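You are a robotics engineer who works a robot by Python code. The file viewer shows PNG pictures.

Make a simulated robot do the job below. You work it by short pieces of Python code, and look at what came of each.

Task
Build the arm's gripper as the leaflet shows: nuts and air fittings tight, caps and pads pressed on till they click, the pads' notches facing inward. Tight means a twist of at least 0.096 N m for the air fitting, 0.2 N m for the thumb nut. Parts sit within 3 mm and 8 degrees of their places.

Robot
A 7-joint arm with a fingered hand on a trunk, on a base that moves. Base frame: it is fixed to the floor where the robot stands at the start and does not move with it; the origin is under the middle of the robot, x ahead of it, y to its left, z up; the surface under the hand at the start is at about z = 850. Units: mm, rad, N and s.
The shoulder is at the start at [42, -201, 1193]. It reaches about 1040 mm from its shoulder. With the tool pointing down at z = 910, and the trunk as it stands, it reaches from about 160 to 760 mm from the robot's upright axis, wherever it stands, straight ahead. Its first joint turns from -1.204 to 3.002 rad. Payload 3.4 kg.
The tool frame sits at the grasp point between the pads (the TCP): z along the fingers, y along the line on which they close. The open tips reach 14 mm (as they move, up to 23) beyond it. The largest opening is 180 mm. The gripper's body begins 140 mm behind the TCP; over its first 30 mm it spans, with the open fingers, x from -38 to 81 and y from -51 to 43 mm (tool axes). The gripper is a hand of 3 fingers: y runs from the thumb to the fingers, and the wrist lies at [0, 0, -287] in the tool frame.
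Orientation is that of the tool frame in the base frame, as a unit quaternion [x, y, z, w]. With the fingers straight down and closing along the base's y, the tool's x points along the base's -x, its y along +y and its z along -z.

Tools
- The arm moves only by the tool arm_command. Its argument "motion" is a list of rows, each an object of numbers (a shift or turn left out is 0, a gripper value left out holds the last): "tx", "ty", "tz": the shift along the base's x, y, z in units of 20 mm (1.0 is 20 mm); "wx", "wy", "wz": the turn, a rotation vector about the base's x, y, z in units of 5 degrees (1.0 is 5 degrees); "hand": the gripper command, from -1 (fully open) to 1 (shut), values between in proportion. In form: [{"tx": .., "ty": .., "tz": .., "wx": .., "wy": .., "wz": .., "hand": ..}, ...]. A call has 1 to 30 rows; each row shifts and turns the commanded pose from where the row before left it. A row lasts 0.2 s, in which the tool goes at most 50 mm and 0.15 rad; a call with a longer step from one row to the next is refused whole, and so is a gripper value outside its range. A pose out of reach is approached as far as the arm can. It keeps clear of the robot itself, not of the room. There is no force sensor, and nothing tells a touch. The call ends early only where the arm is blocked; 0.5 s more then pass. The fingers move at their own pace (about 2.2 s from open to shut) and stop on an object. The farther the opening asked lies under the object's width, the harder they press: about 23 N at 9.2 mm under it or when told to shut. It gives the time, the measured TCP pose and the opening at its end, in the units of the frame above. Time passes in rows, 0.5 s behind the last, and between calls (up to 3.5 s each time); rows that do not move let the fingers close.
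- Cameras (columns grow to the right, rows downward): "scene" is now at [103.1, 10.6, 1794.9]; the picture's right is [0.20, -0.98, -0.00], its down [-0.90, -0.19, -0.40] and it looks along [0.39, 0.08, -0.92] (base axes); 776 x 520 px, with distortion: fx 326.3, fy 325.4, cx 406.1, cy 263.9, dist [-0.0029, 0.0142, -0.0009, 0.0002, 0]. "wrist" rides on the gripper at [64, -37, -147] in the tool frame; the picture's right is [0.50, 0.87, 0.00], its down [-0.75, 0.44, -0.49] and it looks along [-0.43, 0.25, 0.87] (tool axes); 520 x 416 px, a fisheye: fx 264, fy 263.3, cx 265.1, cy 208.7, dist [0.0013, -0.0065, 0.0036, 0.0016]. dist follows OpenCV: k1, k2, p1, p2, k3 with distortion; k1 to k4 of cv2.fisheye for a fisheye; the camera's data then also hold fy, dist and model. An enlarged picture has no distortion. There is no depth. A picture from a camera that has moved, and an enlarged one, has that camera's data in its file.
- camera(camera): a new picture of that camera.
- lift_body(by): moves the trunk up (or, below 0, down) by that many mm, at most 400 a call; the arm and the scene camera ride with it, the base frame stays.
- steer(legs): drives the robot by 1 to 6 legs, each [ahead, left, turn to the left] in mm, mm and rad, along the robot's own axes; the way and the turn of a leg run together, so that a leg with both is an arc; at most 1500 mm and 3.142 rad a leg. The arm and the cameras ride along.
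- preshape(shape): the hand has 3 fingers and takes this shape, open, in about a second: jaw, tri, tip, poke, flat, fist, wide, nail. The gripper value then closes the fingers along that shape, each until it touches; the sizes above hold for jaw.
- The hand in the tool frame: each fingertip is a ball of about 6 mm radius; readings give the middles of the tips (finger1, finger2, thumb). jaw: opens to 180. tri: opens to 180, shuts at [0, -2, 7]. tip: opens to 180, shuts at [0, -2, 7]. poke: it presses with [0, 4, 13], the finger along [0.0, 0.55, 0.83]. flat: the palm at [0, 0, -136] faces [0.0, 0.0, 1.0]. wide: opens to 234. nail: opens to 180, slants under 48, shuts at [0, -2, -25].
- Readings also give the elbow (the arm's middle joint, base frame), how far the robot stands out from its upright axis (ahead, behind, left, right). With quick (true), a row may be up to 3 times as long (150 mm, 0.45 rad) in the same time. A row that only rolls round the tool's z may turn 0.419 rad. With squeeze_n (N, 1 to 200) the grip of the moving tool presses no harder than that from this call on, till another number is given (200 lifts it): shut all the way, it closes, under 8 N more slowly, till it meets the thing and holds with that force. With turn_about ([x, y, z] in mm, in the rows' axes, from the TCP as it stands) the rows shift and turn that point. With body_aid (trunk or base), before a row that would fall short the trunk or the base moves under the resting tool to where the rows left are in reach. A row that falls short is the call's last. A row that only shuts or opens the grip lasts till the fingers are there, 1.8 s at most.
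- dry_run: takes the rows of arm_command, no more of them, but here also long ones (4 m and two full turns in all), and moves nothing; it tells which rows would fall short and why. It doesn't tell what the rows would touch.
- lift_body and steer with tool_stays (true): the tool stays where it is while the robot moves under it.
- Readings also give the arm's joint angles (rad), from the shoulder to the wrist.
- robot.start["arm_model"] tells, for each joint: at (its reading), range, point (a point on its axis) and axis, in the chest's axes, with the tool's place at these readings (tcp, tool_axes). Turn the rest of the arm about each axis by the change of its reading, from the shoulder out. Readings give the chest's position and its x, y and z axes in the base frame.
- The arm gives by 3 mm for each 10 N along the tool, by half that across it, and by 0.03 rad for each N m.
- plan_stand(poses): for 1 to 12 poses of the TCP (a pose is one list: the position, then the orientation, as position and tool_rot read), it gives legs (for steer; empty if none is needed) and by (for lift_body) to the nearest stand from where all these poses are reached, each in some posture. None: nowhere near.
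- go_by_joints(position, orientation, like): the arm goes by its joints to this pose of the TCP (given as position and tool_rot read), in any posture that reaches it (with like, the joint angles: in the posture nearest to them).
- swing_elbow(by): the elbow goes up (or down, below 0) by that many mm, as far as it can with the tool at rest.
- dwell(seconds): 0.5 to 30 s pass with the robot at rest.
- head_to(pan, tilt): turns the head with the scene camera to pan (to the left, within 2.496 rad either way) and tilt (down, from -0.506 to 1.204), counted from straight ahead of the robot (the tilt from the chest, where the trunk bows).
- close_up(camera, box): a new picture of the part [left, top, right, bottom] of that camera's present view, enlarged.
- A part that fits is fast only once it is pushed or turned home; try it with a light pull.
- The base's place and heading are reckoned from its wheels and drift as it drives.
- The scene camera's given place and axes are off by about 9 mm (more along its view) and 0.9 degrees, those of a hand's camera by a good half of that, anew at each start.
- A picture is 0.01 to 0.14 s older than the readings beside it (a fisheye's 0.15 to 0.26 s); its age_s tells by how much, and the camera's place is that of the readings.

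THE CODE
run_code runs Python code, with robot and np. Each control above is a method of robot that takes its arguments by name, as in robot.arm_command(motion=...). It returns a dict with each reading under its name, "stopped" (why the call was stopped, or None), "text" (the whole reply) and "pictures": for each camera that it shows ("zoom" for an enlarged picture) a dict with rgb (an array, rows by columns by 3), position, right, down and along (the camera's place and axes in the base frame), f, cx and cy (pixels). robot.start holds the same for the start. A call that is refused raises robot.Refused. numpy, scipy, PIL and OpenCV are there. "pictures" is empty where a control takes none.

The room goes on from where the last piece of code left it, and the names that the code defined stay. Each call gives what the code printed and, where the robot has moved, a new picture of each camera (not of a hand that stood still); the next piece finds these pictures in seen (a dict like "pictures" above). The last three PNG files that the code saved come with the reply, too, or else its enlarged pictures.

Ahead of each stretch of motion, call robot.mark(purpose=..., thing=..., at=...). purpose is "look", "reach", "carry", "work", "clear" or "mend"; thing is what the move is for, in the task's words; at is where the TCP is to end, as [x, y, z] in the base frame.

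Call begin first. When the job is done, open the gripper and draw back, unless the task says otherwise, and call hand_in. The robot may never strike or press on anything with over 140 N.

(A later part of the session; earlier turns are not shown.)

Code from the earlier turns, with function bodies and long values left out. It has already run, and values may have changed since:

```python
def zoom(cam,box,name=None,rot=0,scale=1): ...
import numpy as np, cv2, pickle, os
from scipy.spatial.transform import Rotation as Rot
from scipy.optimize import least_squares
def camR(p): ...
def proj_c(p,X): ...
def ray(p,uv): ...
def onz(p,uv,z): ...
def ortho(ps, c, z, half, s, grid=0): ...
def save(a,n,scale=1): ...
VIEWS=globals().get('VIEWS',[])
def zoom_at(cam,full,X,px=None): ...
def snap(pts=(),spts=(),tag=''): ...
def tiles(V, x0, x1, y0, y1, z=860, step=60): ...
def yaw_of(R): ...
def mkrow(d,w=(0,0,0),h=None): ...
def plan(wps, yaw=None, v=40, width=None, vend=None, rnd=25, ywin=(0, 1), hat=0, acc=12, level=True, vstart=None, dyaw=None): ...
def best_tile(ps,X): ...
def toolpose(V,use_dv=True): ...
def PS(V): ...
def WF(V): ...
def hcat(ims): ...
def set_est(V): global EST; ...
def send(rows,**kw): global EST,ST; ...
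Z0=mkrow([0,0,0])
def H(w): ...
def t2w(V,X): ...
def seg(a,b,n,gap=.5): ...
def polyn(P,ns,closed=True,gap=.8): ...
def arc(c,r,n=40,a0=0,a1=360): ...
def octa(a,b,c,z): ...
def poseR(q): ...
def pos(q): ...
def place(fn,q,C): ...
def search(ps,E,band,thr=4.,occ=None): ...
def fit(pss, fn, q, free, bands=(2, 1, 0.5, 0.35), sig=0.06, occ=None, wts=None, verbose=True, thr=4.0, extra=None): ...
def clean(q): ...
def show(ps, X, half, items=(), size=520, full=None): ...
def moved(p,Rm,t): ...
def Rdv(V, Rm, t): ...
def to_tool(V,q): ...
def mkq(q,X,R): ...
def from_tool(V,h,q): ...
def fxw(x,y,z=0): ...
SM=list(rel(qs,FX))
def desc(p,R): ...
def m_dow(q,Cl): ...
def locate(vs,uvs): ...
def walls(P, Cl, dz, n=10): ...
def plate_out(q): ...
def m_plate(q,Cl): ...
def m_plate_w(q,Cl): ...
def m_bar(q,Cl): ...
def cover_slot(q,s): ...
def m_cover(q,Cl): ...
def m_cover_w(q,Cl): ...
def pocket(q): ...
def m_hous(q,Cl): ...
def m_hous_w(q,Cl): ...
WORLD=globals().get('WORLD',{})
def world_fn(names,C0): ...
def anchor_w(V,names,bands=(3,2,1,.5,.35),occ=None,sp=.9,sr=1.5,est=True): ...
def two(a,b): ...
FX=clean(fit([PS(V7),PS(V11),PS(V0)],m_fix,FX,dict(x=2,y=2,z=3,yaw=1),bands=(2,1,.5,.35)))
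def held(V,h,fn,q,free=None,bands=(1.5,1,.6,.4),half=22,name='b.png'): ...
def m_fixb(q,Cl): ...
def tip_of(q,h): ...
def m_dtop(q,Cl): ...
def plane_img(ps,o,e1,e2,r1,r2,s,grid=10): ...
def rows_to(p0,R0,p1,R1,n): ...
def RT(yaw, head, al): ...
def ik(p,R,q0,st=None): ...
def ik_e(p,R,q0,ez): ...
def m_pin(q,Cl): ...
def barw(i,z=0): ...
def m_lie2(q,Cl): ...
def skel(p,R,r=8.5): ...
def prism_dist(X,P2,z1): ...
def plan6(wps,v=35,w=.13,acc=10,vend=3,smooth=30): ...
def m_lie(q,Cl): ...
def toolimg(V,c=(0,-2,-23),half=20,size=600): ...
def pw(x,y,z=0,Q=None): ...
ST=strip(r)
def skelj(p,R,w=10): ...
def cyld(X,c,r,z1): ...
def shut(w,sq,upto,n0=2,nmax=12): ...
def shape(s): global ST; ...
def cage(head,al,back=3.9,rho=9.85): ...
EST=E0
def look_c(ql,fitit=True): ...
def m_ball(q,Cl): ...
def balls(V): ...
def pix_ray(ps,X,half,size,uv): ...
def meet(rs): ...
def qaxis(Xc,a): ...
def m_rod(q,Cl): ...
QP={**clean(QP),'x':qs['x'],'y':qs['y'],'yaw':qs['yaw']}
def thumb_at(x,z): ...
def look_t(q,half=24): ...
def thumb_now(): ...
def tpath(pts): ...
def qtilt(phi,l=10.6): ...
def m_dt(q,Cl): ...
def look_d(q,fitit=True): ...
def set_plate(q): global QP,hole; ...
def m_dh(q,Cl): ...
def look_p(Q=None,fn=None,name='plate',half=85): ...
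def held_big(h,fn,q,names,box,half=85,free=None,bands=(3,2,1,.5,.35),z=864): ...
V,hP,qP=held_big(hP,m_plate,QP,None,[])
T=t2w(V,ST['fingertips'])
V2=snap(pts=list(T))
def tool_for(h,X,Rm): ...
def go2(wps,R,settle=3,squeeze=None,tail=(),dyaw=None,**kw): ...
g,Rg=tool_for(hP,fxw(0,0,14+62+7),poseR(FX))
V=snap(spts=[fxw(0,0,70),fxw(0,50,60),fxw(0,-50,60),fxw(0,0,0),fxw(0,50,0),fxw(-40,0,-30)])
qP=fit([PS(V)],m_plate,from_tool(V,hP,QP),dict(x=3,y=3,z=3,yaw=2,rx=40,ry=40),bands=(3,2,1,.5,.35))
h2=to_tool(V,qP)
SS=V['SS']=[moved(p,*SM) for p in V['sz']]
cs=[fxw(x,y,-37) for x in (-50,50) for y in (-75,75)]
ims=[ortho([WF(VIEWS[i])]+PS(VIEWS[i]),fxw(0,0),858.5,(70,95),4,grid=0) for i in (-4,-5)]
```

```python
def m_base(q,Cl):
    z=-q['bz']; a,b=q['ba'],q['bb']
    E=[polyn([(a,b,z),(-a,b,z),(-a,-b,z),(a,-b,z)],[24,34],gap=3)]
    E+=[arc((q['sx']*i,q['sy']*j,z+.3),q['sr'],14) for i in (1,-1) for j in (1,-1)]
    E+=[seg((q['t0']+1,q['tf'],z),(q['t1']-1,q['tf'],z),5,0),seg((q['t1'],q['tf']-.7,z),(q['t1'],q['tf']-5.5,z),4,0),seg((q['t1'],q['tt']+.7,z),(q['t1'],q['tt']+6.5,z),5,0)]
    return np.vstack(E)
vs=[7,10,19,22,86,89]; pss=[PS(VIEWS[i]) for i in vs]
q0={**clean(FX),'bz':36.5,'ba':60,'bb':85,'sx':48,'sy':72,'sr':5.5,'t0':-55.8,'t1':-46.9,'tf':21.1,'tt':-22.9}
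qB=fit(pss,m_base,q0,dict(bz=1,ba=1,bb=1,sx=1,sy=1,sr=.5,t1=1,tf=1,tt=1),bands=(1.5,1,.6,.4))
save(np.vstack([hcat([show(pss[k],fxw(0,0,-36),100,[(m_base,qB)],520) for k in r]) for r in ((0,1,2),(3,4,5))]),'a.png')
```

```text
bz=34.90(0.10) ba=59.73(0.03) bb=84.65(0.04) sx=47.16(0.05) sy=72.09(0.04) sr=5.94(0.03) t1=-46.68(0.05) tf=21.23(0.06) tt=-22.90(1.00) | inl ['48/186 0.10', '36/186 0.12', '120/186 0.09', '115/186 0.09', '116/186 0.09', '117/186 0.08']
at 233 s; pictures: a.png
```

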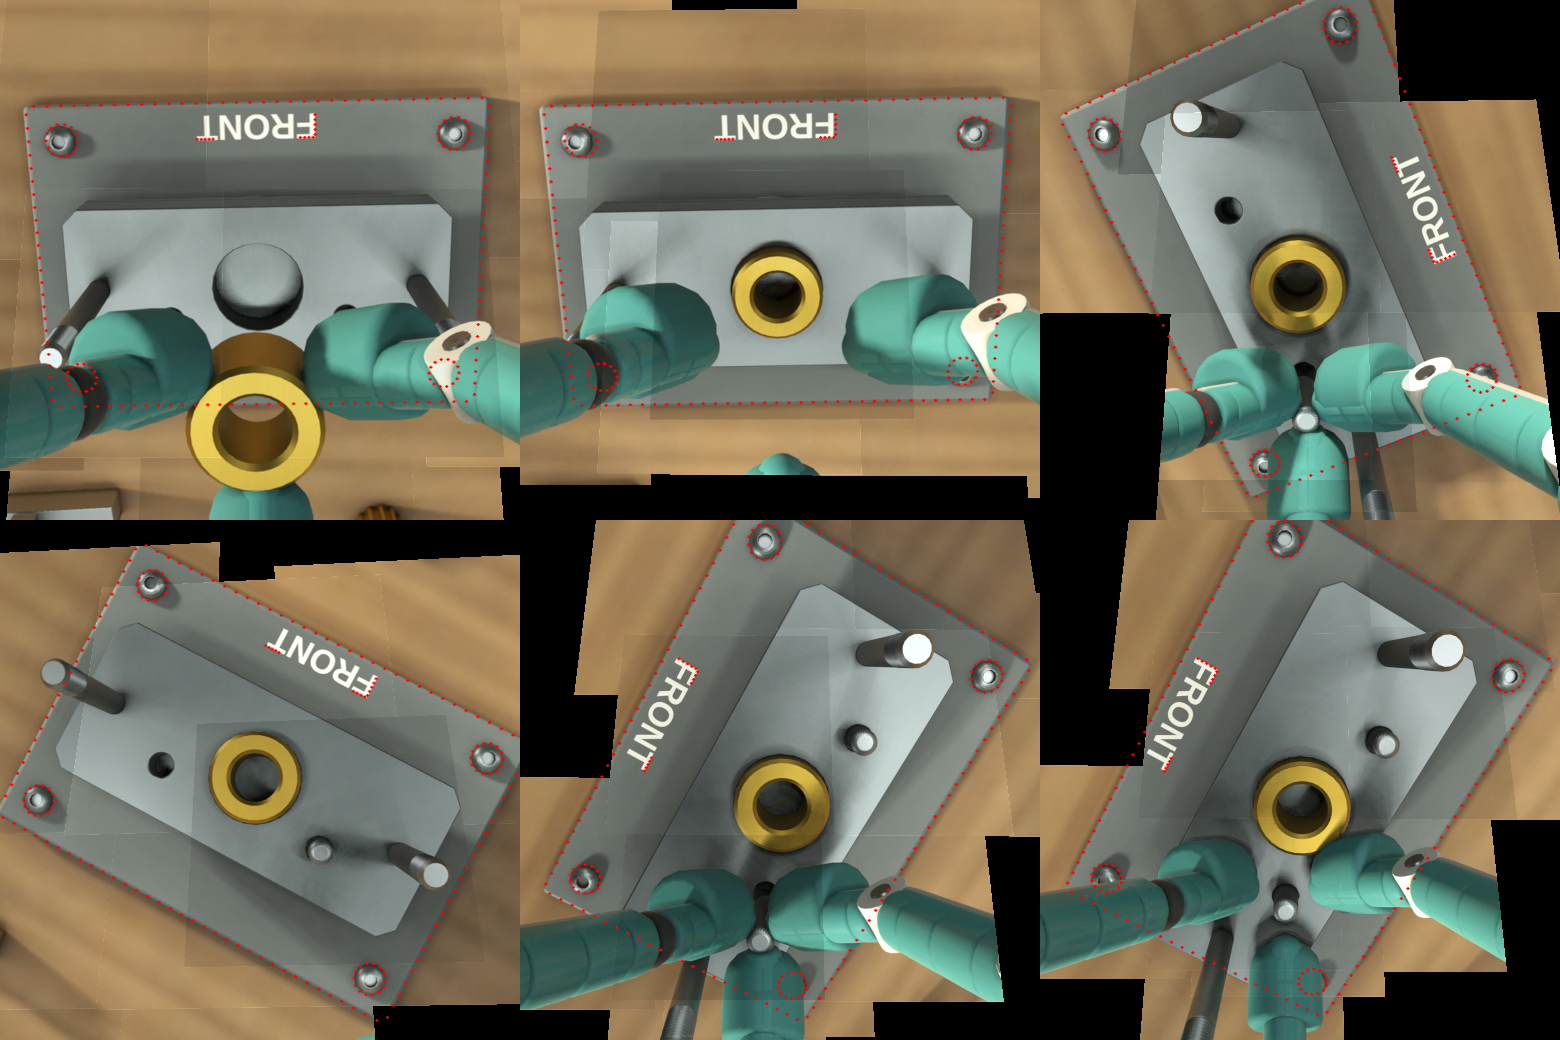

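```python
src='''
def prism_occ(q,outline,holes,th,top=0.,mg=.8):
    P2=np.array(outline)[:,:2].astype(np.float32); R=poseR(q); o=pos(q)
    def f(X,C):
        Xl=(X-o)@R; Cl=(C-o)@R; out=np.zeros(len(X),bool)
        for z in np.linspace(top,top-th,max(3,int(th/3))):
            Y=Cl+(Xl-Cl)*((z-Cl[2])/(Xl[:,2]-Cl[2]))[:,None]
            ins=np.array([cv2.pointPolygonTest(P2,(float(x),float(y)),True)>-mg for x,y in Y[:,:2]])
            for hx,hy,hr in holes: ins&=np.hypot(Y[:,0]-hx,Y[:,1]-hy)>hr-mg
            out|=ins&(Xl[:,2]<z-.6)
        return out
    return f
def anyocc(*fs): return lambda X,C:np.any([f(X,C) for f in fs if f is not None]+[np.zeros(len(X),bool)],0)
def rig(x,c): 
    Rm=Rot.from_rotvec(x[3:6]*1e-3).as_matrix(); return Rm,c+x[:3]-Rm@c
def mapE(E,Rm,t): return np.c_[E[:,:3]@Rm.T+t,E[:,3:6]@Rm.T]
def inv(T): return T[0].T,-T[0].T@T[1]
def jsolve(terms,sd,bands=(3,2,1,.6,.4),sig=.07):
    x=np.zeros(len(sd)); sd=np.array(sd,float)
    for b in bands:
        D=[]
        for T in terms:
            Y,n,ok,s=search(T['ps'],T['E'](x),b,T.get('thr',4.))
            if T.get('occ'): ok=ok&~T['occ'](x)
            D.append((Y,n,ok))
        fs=max(sig*1.5,b/5); raw=lambda x:[((T['E'](x)[:,:3]-Y)*n).sum(1) for T,(Y,n,ok) in zip(terms,D)]
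        f=lambda x:np.r_[np.concatenate([(r/np.sqrt(1+(r/fs)**2)*T.get('w',1))[d[2]] for r,d,T in zip(raw(x),D,terms)])/sig/3,x/sd]
        s=least_squares(f,x,x_scale='jac'); x=s.x
    cov=np.sqrt(np.diag(np.linalg.pinv(s.jac.T@s.jac)))
    print(' inl',['%d/%d %.2f'%(((np.abs(r)<.2)&d[2]).sum(),d[2].sum(),np.sqrt(np.mean(r[(np.abs(r)<.2)&d[2]]**2)) if ((np.abs(r)<.2)&d[2]).any() else 9) for r,d in zip(raw(x),D)],'x',x[:6],'sd',cov[:6],'scene',x[6:12])
    return x
def jfit(V,world,wocc=None,fn=None,q=None,hocc=None,bands=(3,2,1,.6,.4),ws=.6,sw=(1,1,1,1.5,1.5,1.5),ss=(1,1,.5,.6,.6,.6)):
    # world: list of (fn,Q); q: the held part as this wrist view has it; hocc(q): its occluder
    global SM
    pw_=PS(V); ps=[moved(p,*SM) for p in V['sz']]; Cw=pw_[0]['position']; cs=pos(world[0][1])
    WE=lambda C:np.vstack([place(f,Q,C) for f,Q in world]); Ew=WE(Cw); Tw=lambda x:rig(x[:6],Cw); Ts=lambda x:rig(x[6:12],cs)
    def qn(x): Rm,t=Tw(x); return mkq(q,Rm@pos(q)+t,Rm@poseR(q))
    oc=lambda E,C:(lambda x:anyocc(wocc,hocc(qn(x)) if hocc else None)(E[:,:3],C))
    terms=[dict(ps=pw_,E=lambda x:mapE(Ew,*inv(Tw(x))),occ=oc(Ew,Cw))]
    if ps:
        Cs=ps[0]['position']; Es=WE(Cs); terms.append(dict(ps=ps,E=lambda x:mapE(Es,*inv(Ts(x))),occ=oc(Es,Cs),thr=8,w=ws))
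        if fn is not None: Eh=place(fn,q,Cs); terms.append(dict(ps=ps,E=lambda x:mapE(mapE(Eh,*Tw(x)),*inv(Ts(x))),thr=8,w=ws))
    x=jsolve(terms,list(sw)+list(ss),bands); Rdv(V,*Tw(x)); set_est(V); Rm,t=Ts(x); SM=[Rm@SM[0],Rm@SM[1]+t]; V['SS']=[moved(p,*SM) for p in V['sz']]
    return qn(x) if q is not None else None
def infx(q):
    d=(pos(q)-pos(FX))@poseR(FX); r=Rot.from_matrix(poseR(q)@poseR(FX).T).as_rotvec()*1e3; print('in fixture',d,'rot mrad',r); return d,r
def both(V,c,half,items,name='a.png',size=780):
    save(hcat([show(ps,c,half,items,size,full=f) for ps,f in ((PS(V),WF(V)),(V.get('SS'),None)) if ps]),name)
'''
open('lib15.py','w').write(src); exec(src)
BASE={k:qB[k] for k in ('bz','ba','bb','sx','sy','sr','t0','t1','tf','tt')}; BASE['bz']=34.9
def m_basef(q,Cl): return m_base(BASE,Cl)
def m_tops(q,Cl): return np.vstack([arc((11,30*s,11.1),2.75,12) for s in (1,-1)]+[arc((0,0,8.4),14,24)][:0])
PH=[(0,0,15.5)]+[(x,y*s,r) for s in (1,-1) for x,y,r in ((0,54,4.5),(11,30,4.5),(47,17,6.4),(-47,18,3.5))]
plate_occ=lambda q:prism_occ(q,plate_out(QP),PH,14)
plat_occ=lambda:prism_occ(FX,octa(28,65,5,0),[],35)
qP2=jfit(V,[(m_fixb,FX),(m_basef,FX),(m_tops,FX)],plat_occ(),m_plate,qP,plate_occ); infx(qP2); print(desc(*toolpose(V)))
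both(V,fxw(0,0,55),90,[(m_plate,qP2),(m_fixb,FX),(m_basef,FX)])
```

```text
inl ['95/130 0.08', '105/200 0.10', '282/344 0.10'] x [-0.9   0.37 -1.59 -0.21 -0.06 -0.47] sd [0.23 0.25 0.21 0.88 0.93 0.66] scene [-0.    0.38 -0.09  0.13  0.03  0.1 ]
in fixture [ 2.08 -1.41 82.49] rot mrad [ 5.41  6.61 -8.09]
[526.14   4.32 980.96] yaw 42.48 tilt [-5.86  6.66]
at 233 s; pictures: a.png
```

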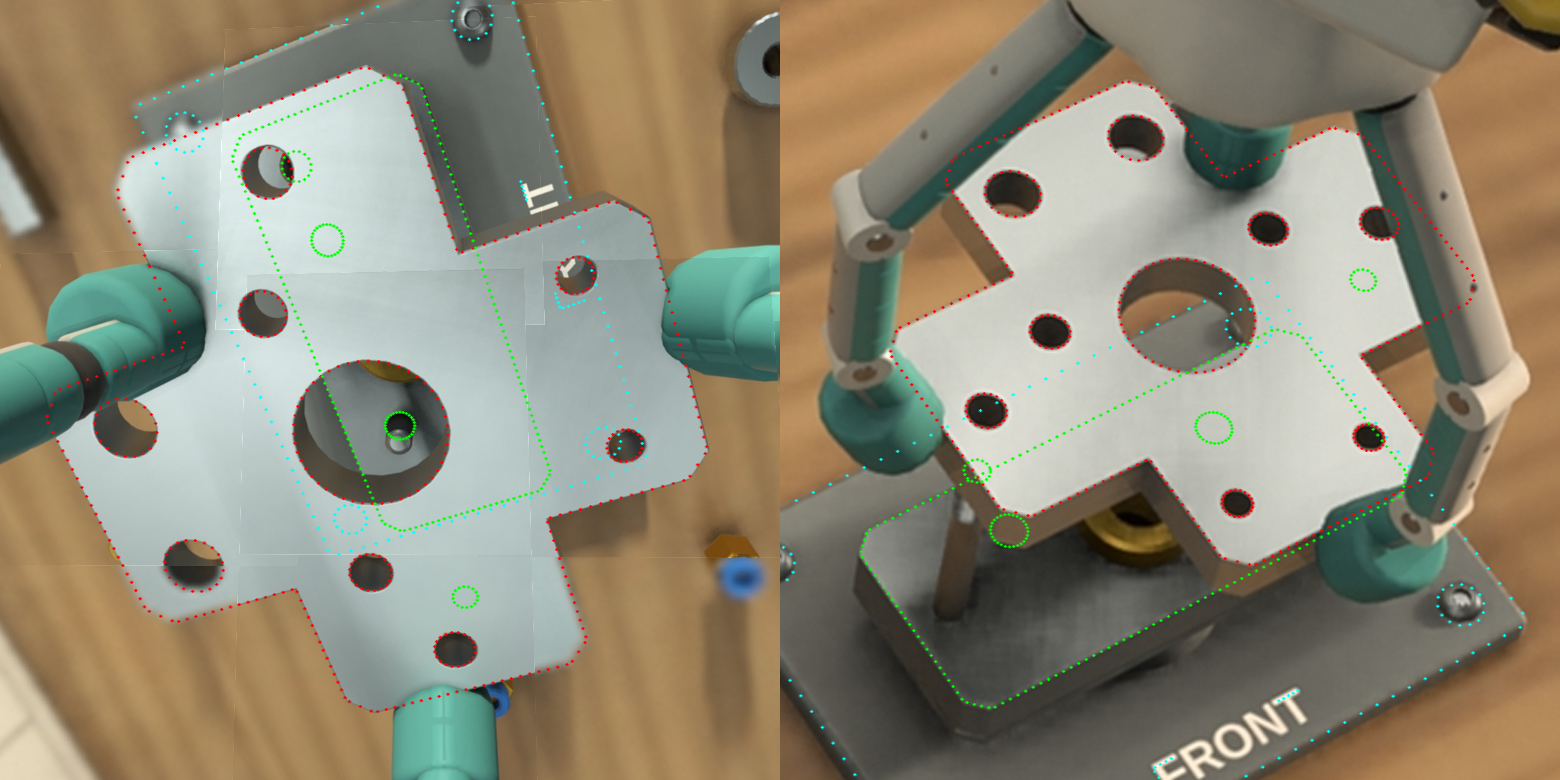

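```python
FW=[(m_fixb,FX),(m_basef,FX),(m_tops,FX)]
def look_big(h,fn,Q,hocc,world=None,wocc=None,half=90,zc=None,free=None):
    world=world or FW; c=EST[0]+EST[1].apply(h[0])
    V=snap(spts=[c,c+[0,45,0],c-[0,45,0],fxw(0,0,0),fxw(0,50,0),fxw(-40,0,-30)]); tiles(V,c[0]-68,c[0]+68,c[1]-68,c[1]+68,z=c[2],step=70); tiles(V,*(fxw(-60,-85)[0],fxw(60,85)[0],fxw(-60,-85)[1],fxw(60,85)[1]),z=860,step=70)
    q=fit([PS(V)],fn,from_tool(V,h,Q),free or dict(x=2,y=2,z=2,yaw=1.5,rx=30,ry=30),bands=(2,1,.5,.35),verbose=False); h2=to_tool(V,q); print('in tool',h2[0],'moved in grip',h2[0]-h[0],Rot.from_matrix(h2[1]@h[1].T).as_rotvec()*1e3)
    e0=EST[0].copy(); q=jfit(V,world,wocc or plat_occ(),fn,q,hocc); print('tool',desc(*toolpose(V)),'vs est',EST[0]-e0); infx(q)
    both(V,pos(q)-[0,0,15],half,[(fn,q)]+list(world)); return V,h2,q
def steer_to(h,X,Rm,n=3,first=.6,settle=3,gain=1.):
    g,Rg=tool_for(h,X,Rm); d=g-EST[0]; rv=(Rg*EST[1].inv()).as_rotvec(); w=np.ones(n)/n; wl=np.r_[np.ones(max(1,int(np.ceil(n*first)))),np.zeros(n)][:n]; wl/=wl.sum()
    return send([mkrow([d[0]*a*gain,d[1]*a*gain,d[2]*b],rv*a*gain) for a,b in zip(wl,w)]+[Z0]*settle)
hP=h2
robot.mark(purpose='carry',thing='cross plate',at=list(map(float,tool_for(hP,fxw(0,0,14),poseR(FX))[0])))
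steer_to(hP,fxw(0,0,77.8),poseR(FX),n=3)
V,hP,qP=look_big(hP,m_plate,QP,plate_occ)
```

```text
t 234.6 pos [522.5, 7.2, 976.1] yaw 43.1 lean(mrad) -0 -11 w 101.0 q [1.817, 1.388, -1.564, 2.04, 1.667, -1.724, -1.662] stopped None
   read-est [-1.43  1.55 -0.04] rot [0.52 0.08 2.27]
in tool [  0.61 -16.46   3.39] moved in grip [ 0.09 -0.21  0.  ] [-0.34 -0.25 -3.4 ]
 inl ['99/130 0.08', '106/191 0.09', '242/336 0.11'] x [ 1.03 -0.67  0.88  0.61  0.68  0.28] sd [0.23 0.22 0.19 0.8  0.9  0.66] scene [-0.11  0.06 -0.14 -0.02 -0.22 -0.24]
tool [522.99   6.55 976.58] yaw 43.03 tilt [-7.48 -0.74] vs est [-0.94  0.9   0.44]
in fixture [-0.84  0.72 78.2 ] rot mrad [ 4.23 -0.64  4.88]
at 235 s; pictures: scene, wrist, a.png
```

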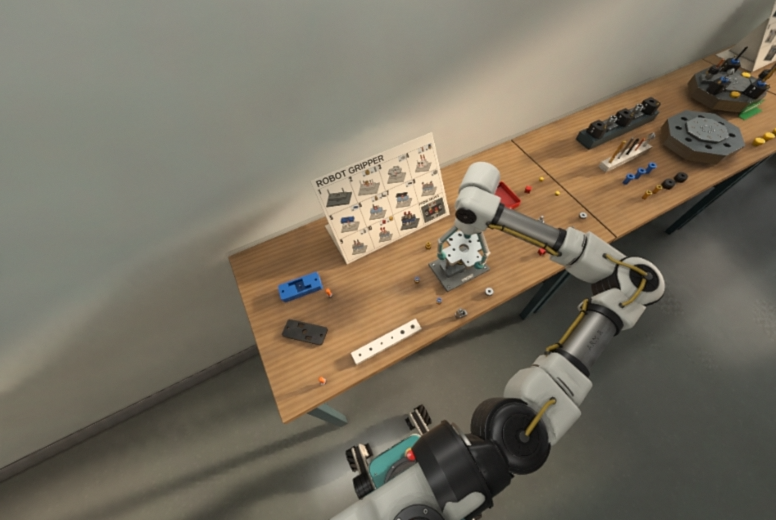

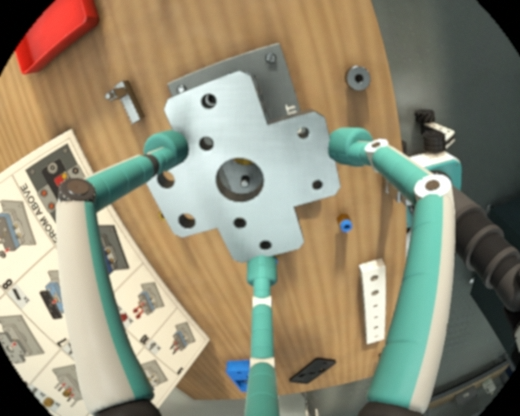

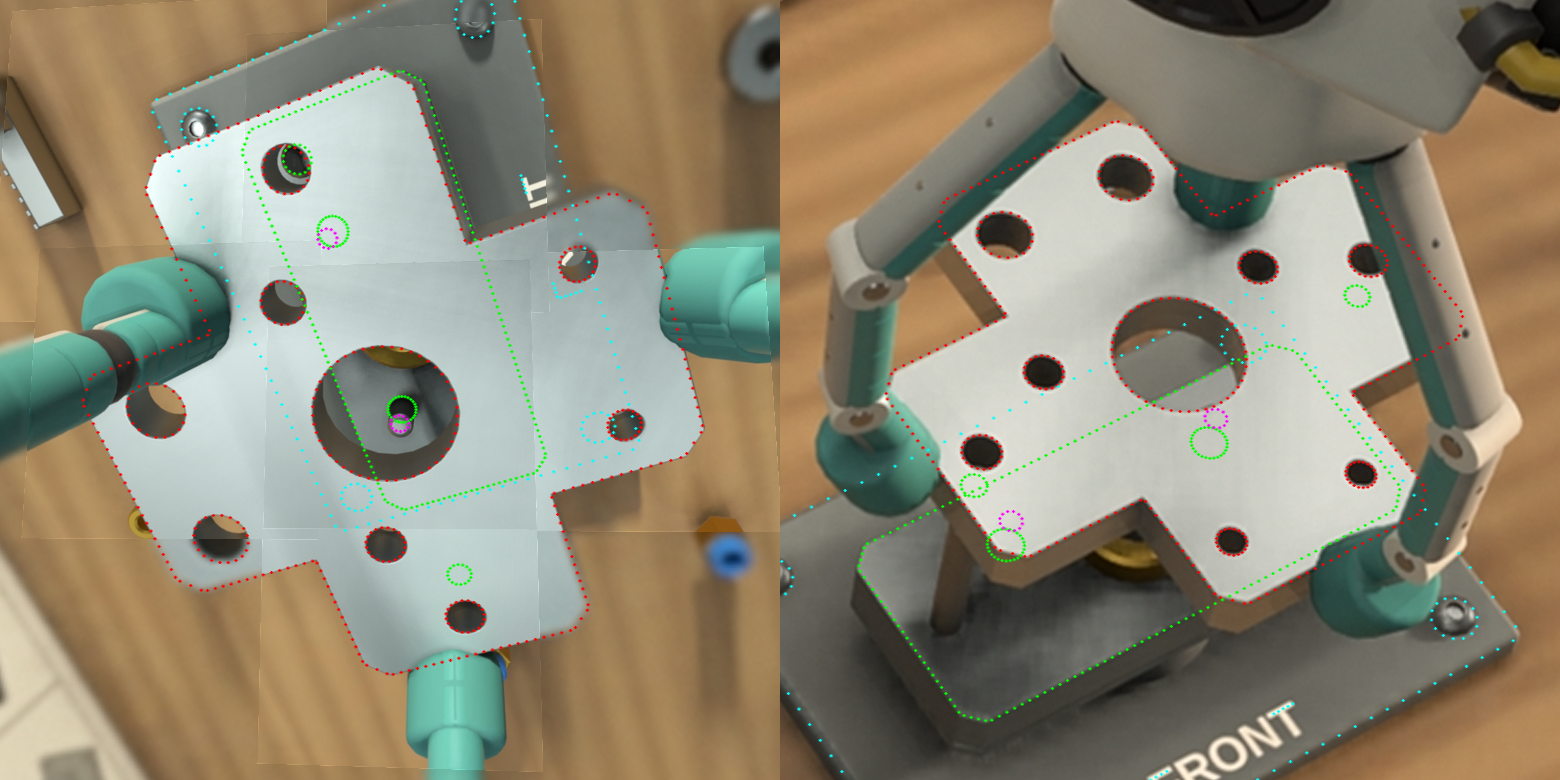

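```python
print({k:round(FX[k],2) for k in ('rs','hs')})
g,Rg=tool_for(hP,fxw(0,0,73),poseR(FX)); d=g-EST[0]; rv=(Rg*EST[1].inv()).as_rotvec()*.7
send([mkrow([d[0]*.75,d[1]*.75,-.5],rv),mkrow([0,0,-1]),mkrow([0,0,-1.2]),mkrow([0,0,-1.2]),mkrow([0,0,d[2]+3.9])]+[Z0]*3)
V,hP,qP=look_big(hP,m_plate,QP,plate_occ)
```

```text
{'rs': 3.0, 'hs': 62.0}
t 236.5 pos [524.2, 8.1, 970.7] yaw 42.9 lean(mrad) -0 -11 w 101.3 q [1.806, 1.388, -1.567, 2.039, 1.658, -1.712, -1.663] stopped None
   read-est [ 0.53  2.04 -0.63] rot [-0.32  0.35  1.61]
in tool [  0.22 -16.67   3.64] moved in grip [-0.39 -0.2   0.26] [ 0.89 -1.84  1.89]
 inl ['106/135 0.08', '98/185 0.09', '263/337 0.10'] x [ 1.03 -0.33  0.95  0.85 -0.98 -1.24] sd [0.21 0.22 0.16 0.83 0.84 0.61] scene [ 0.13  0.04 -0.09  0.01 -0.03  0.06]
tool [524.12   6.4  970.71] yaw 42.98 tilt [-8.  -0.5] vs est [ 0.45  0.34 -0.62]
in fixture [ 0.7   0.66 72.08] rot mrad [ 4.32 -2.38  2.19]
at 237 s; pictures: scene, wrist, a.png
```

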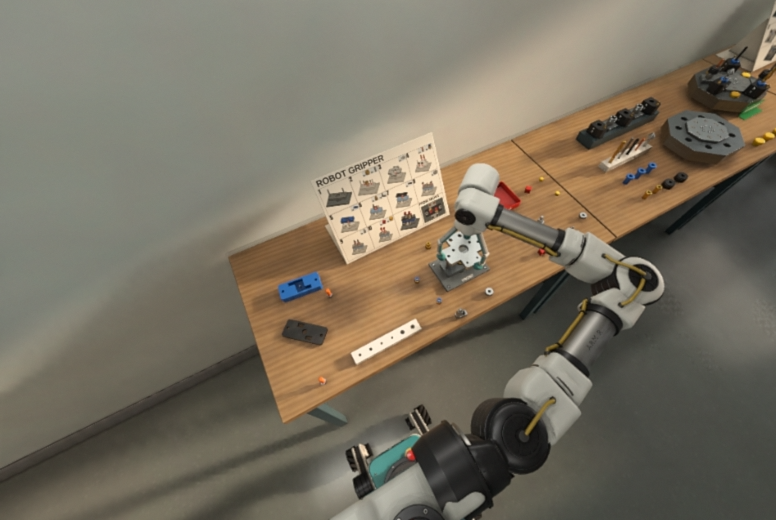

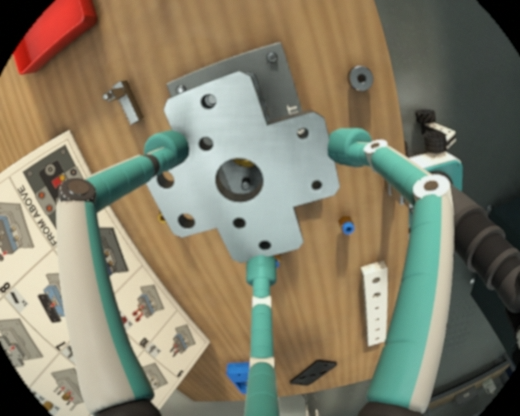

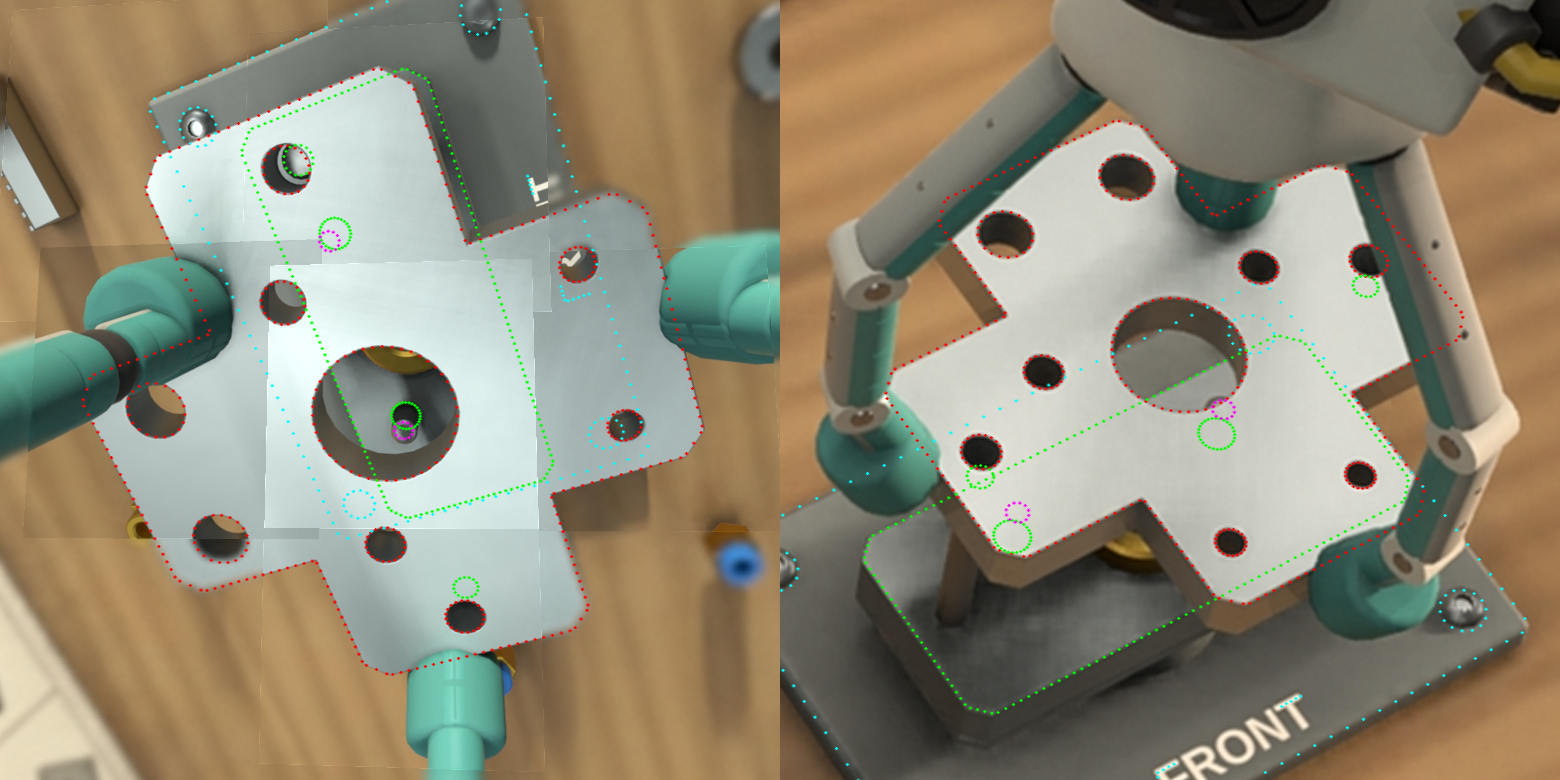

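```python
g,Rg=tool_for(hP,fxw(0,0,28),poseR(FX)); d=g-EST[0]; rv=(Rg*EST[1].inv()).as_rotvec()*.7
w=np.array([2,4,6,7,7,7,6,4,2.]); w/=w.sum()
send([mkrow([d[0]*(.4 if i<2 else 0),d[1]*(.4 if i<2 else 0),d[2]*a],rv*(.5 if i<2 else 0)) for i,a in enumerate(w)]+[Z0]*3)
V,hP,qP=look_big(hP,m_plate,QP,plate_occ)
```

```text
t 239.0 pos [523.7, 7.0, 926.2] yaw 42.7 lean(mrad) -2 -16 w 101.4 q [1.728, 1.398, -1.6, 2.054, 1.592, -1.625, -1.66] stopped None
   read-est [ 0.11  1.1  -0.41] rot [-4.94  1.13 -3.19]
in tool [  0.61 -16.54   3.29] moved in grip [ 0.39  0.13 -0.35] [ -2.68 -11.77   2.77]
 inl ['97/121 0.09', '26/148 0.12', '252/305 0.09'] x [-0.02  0.01  0.04  0.    1.05 -1.54] sd [0.19 0.21 0.12 0.87 0.86 0.57] scene [-0.12  0.29 -0.06  0.02 -0.01  0.11]
tool [524.08   5.87 926.27] yaw 42.74 tilt [-15.32   0.66] vs est [ 0.49 -0.03 -0.34]
in fixture [ 0.23 -0.11 28.06] rot mrad [ 6.96 -8.13 -4.61]
at 239 s; pictures: scene, wrist, a.png
```

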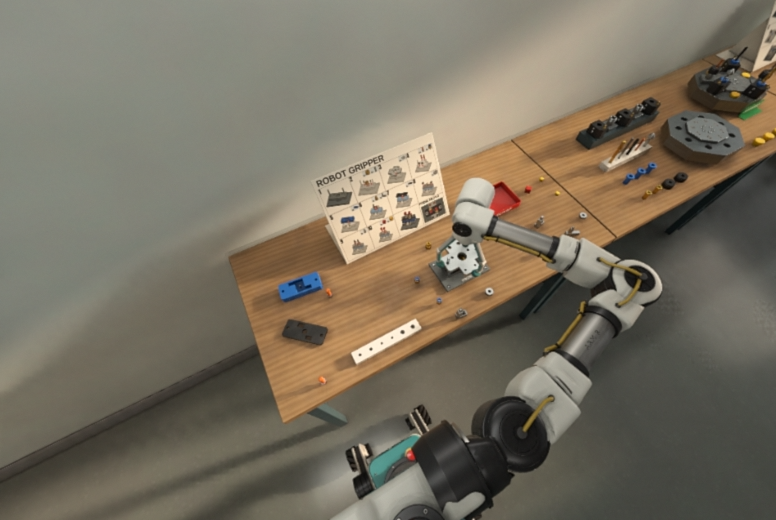

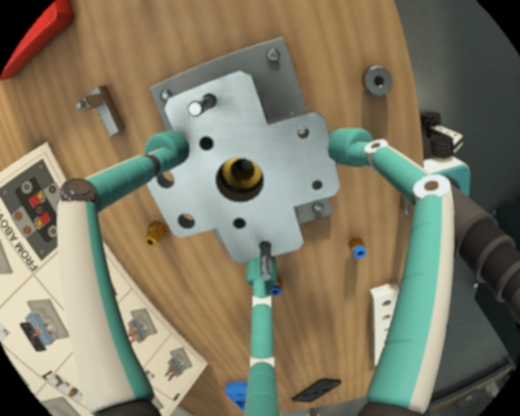

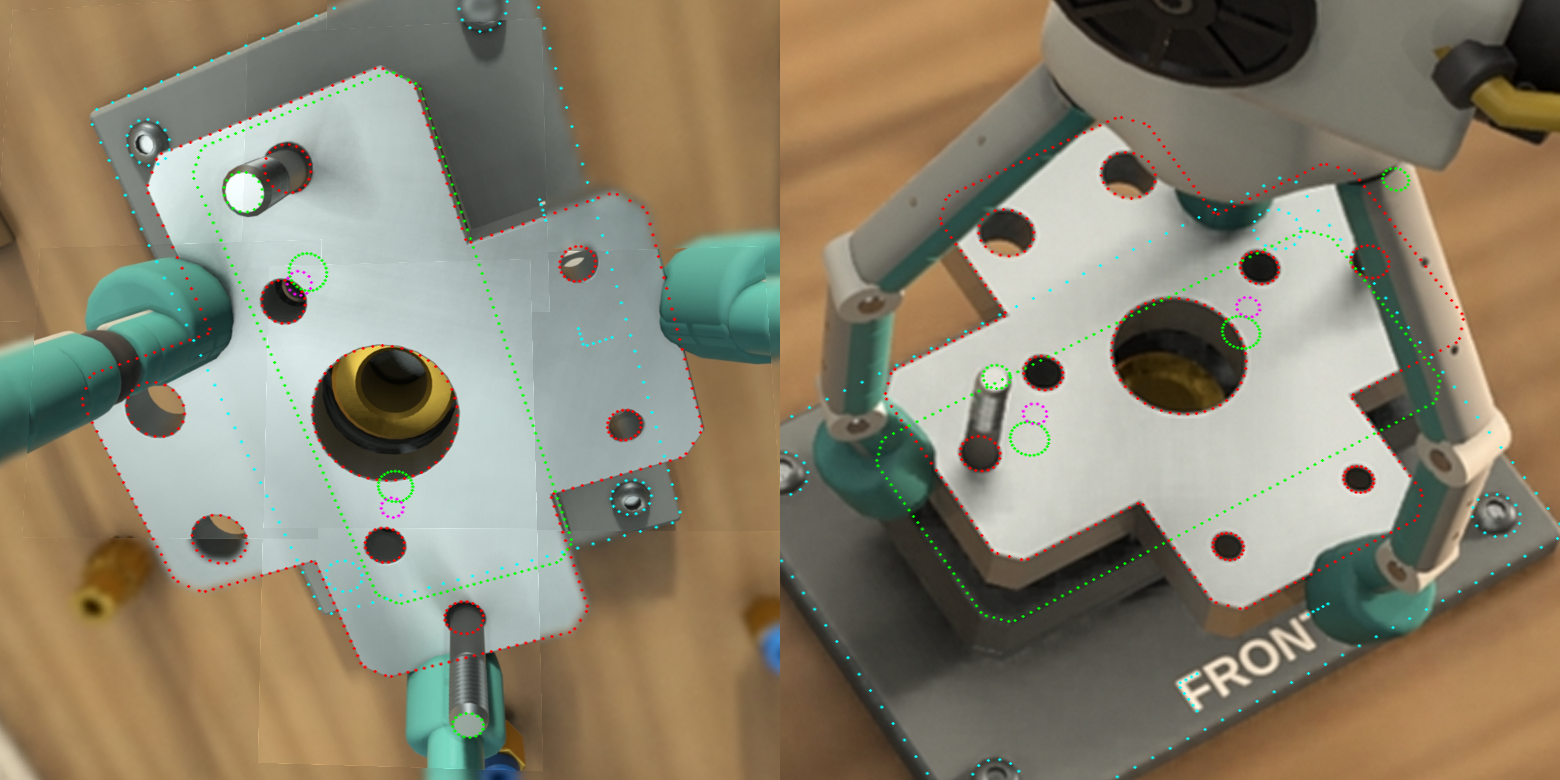

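```python
send([mkrow([0,0,-z],(-.001,.001,.0005)) for z in (2,2.5,2.5,3,2.5,1.5)]+[Z0]*3)
V,hP,qP=look_big(hP,m_plate,QP,plate_occ)
```

```text
t 240.9 pos [523.1, 7.4, 910.5] yaw 42.7 lean(mrad) -8 -23 w 101.4 q [1.7, 1.393, -1.613, 2.051, 1.567, -1.6, -1.656] stopped None
   read-est [-0.98  1.53 -1.77] rot [-1.3   1.67 -3.66]
in tool [  0.33 -16.3    3.78] moved in grip [-0.28  0.24  0.48] [-8.12  1.11 -3.54]
 inl ['113/143 0.09', '54/167 0.11', '224/304 0.10'] x [-0.78 -0.67 -0.93 -0.56  0.14  0.59] sd [0.17 0.19 0.12 0.85 0.86 0.58] scene [-0.01  0.04  0.02 -0.02  0.04  0.14]
tool [524.23   5.39 911.56] yaw 42.72 tilt [-22.64   7.54] vs est [ 0.15 -0.47 -0.71]
in fixture [ 0.39 -0.26 12.88] rot mrad [ 4.84  5.14 -1.78]
at 241 s; pictures: scene, wrist, a.png
```

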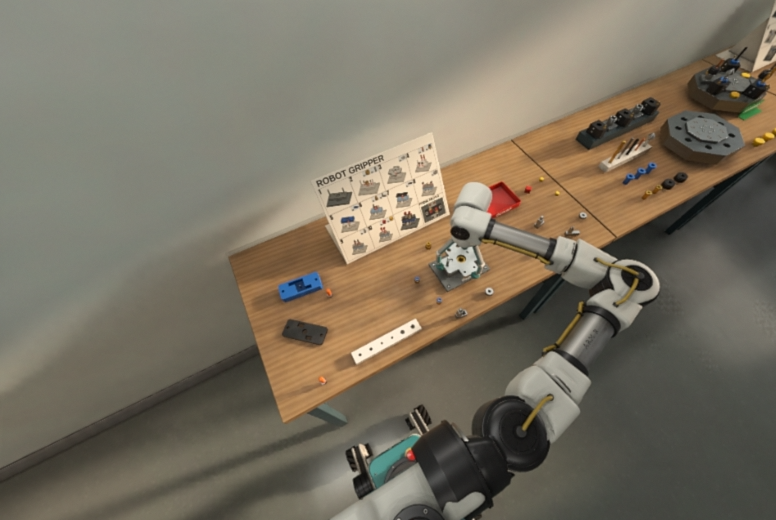

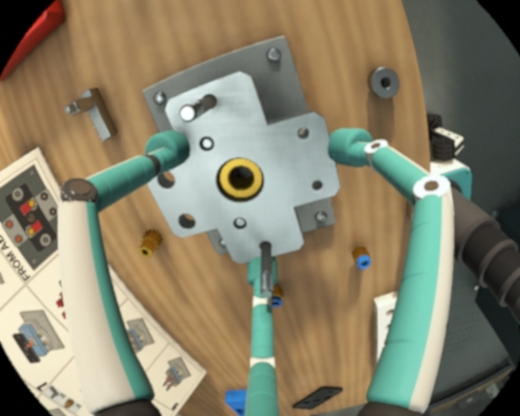

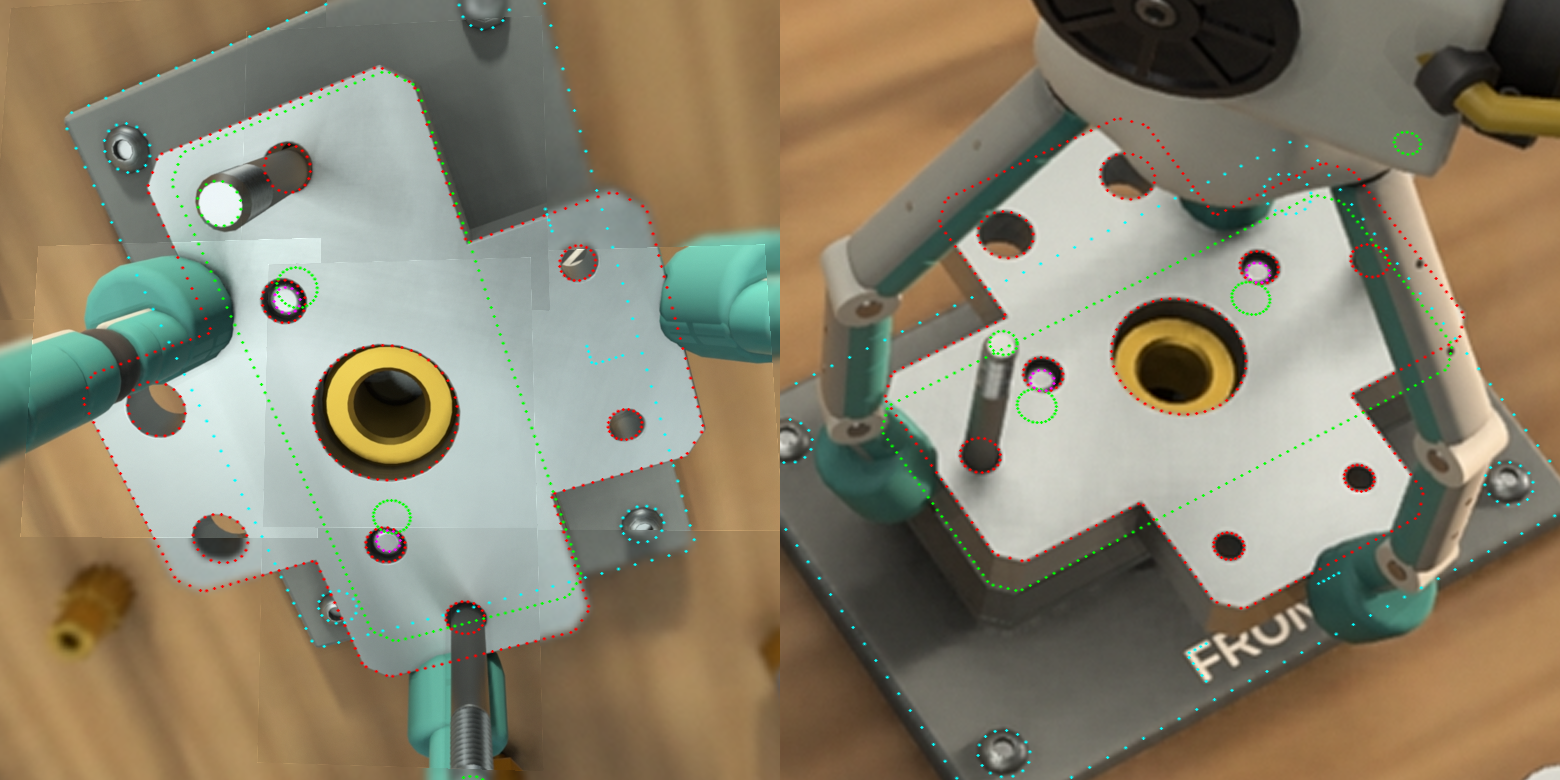

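```python
robot.mark(purpose='clear',thing='cross plate',at=list(map(float,EST[0])))
send([H(126),Z0,Z0],squeeze_n=30)
V,_,qP=look_big(hP,m_plate,QP,plate_occ)
S=robot.camera(camera='scene')['pictures']['scene']; Sm=moved(S,*SM)
ims=[]
for X in ([645,415,875],[405,528,875],[554,145,865],[455,121,865]):
    z=moved(zoom_at('scene',Sm,X),*SM); ims.append(show([z],np.array(X,float),40,[],390))
save(hcat(ims),'b.png')
```

```text
t 242.5 pos [522.9, 6.9, 910.3] yaw 42.7 lean(mrad) -8 -23 w 127.2 q [1.698, 1.393, -1.613, 2.051, 1.566, -1.6, -1.656] stopped None
   read-est [-1.33  1.51 -1.26] rot [ 0.06  0.79 -0.85]
in tool [ -0.23 -15.92   3.45] moved in grip [-0.56  0.39 -0.33] [ 1.84 -1.72  0.64]
 inl ['98/138 0.07', '50/174 0.08', '242/341 0.10'] x [-0.78 -1.03 -0.57  0.81  0.39 -0.14] sd [0.14 0.15 0.12 0.73 0.73 0.57] scene [ 0.27 -0.3   0.03  0.01  0.05  0.18]
tool [524.03   4.7  911.69] yaw 42.65 tilt [-21.32   8.09] vs est [-0.21 -0.69  0.13]
in fixture [ 0.32 -0.28 13.31] rot mrad [ 5.97  3.14 -3.45]
at 243 s; pictures: scene, wrist, a.png, b.png
```

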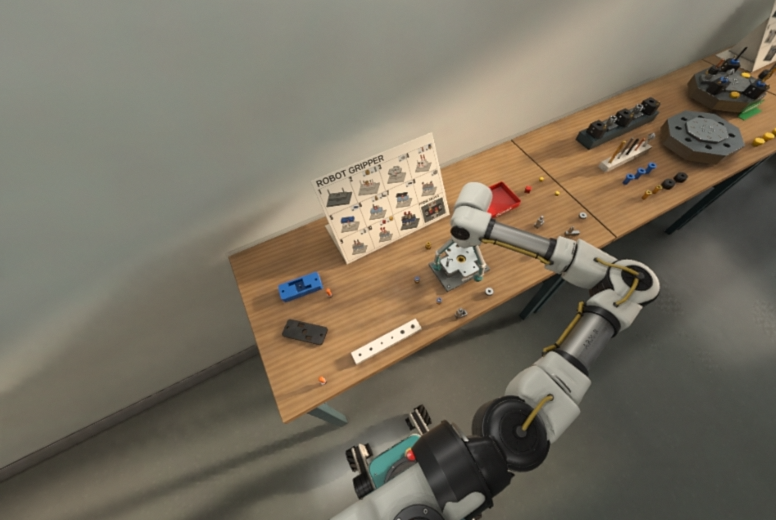

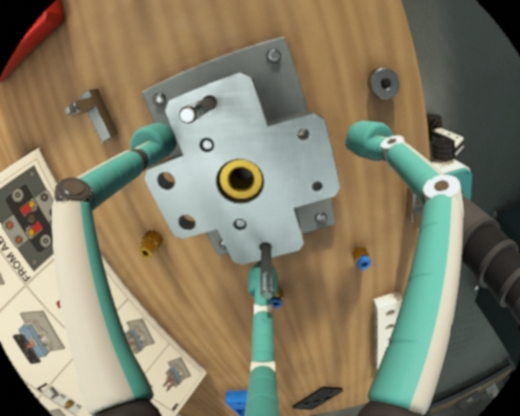

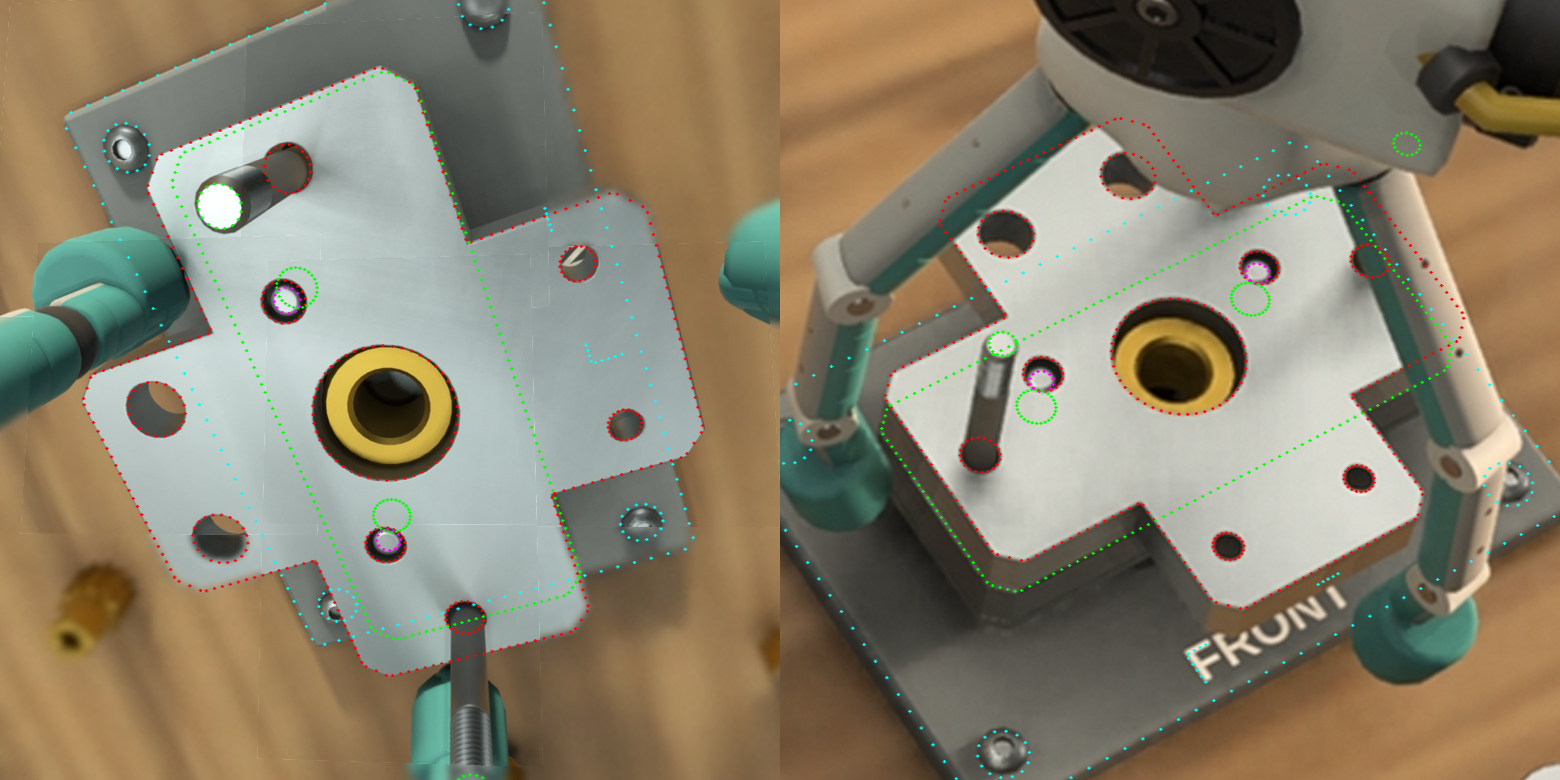

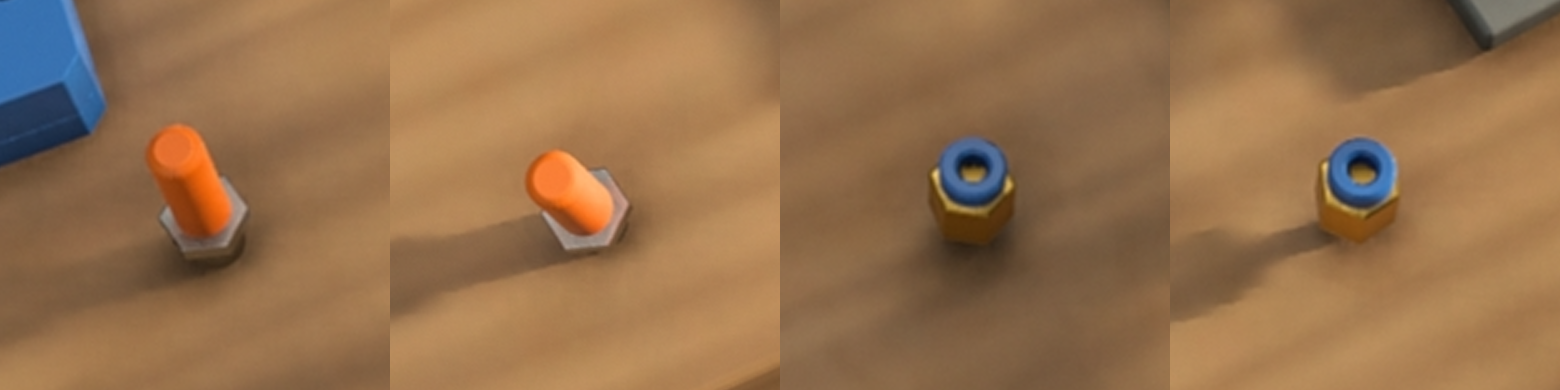

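```python
QPF=clean(qP); QPF.update(rx=0,ry=0)
W=robot.camera(camera='wrist')['pictures']['wrist']
# leaflet corners in the scene picture
uv=np.array([[316,182],[433,134],[450,215],[347,262]],float)
zs=[zoom('scene',[u,v,u+72,v+48]) for u in (312,350,385) for v in (130,165,200,225)]
foot=[onz(Sm,uv[i],851) for i in (2,3)]; print(foot)
src_pts=uv.astype(np.float32); Hm=cv2.getPerspectiveTransform(np.float32([[0,0],[1500,0],[1500,1150],[0,1150]]),src_pts)
gx,gy=np.meshgrid(np.arange(1500),np.arange(1150)); P_=cv2.perspectiveTransform(np.stack([gx,gy],-1).astype(np.float32).reshape(-1,1,2),Hm).reshape(1150,1500,2)
d=ray(S,P_); out=np.zeros((1150,1500,3),np.uint8)
for z in zs:
    u_=proj_c(z,d@camR(z)).astype(np.float32); h_,w_=z['rgb'].shape[:2]; ok=(u_[...,0]>=2)&(u_[...,0]<w_-2)&(u_[...,1]>=2)&(u_[...,1]<h_-2); im=cv2.remap(z['rgb'],u_[...,0],u_[...,1],cv2.INTER_CUBIC); out[ok]=im[ok]
save(out,'a.png')
```

```text
[array([ 739.99, -102.84,  851.  ]), array([737.52, 316.27, 851.  ])]
at 243 s; pictures: a.png
```

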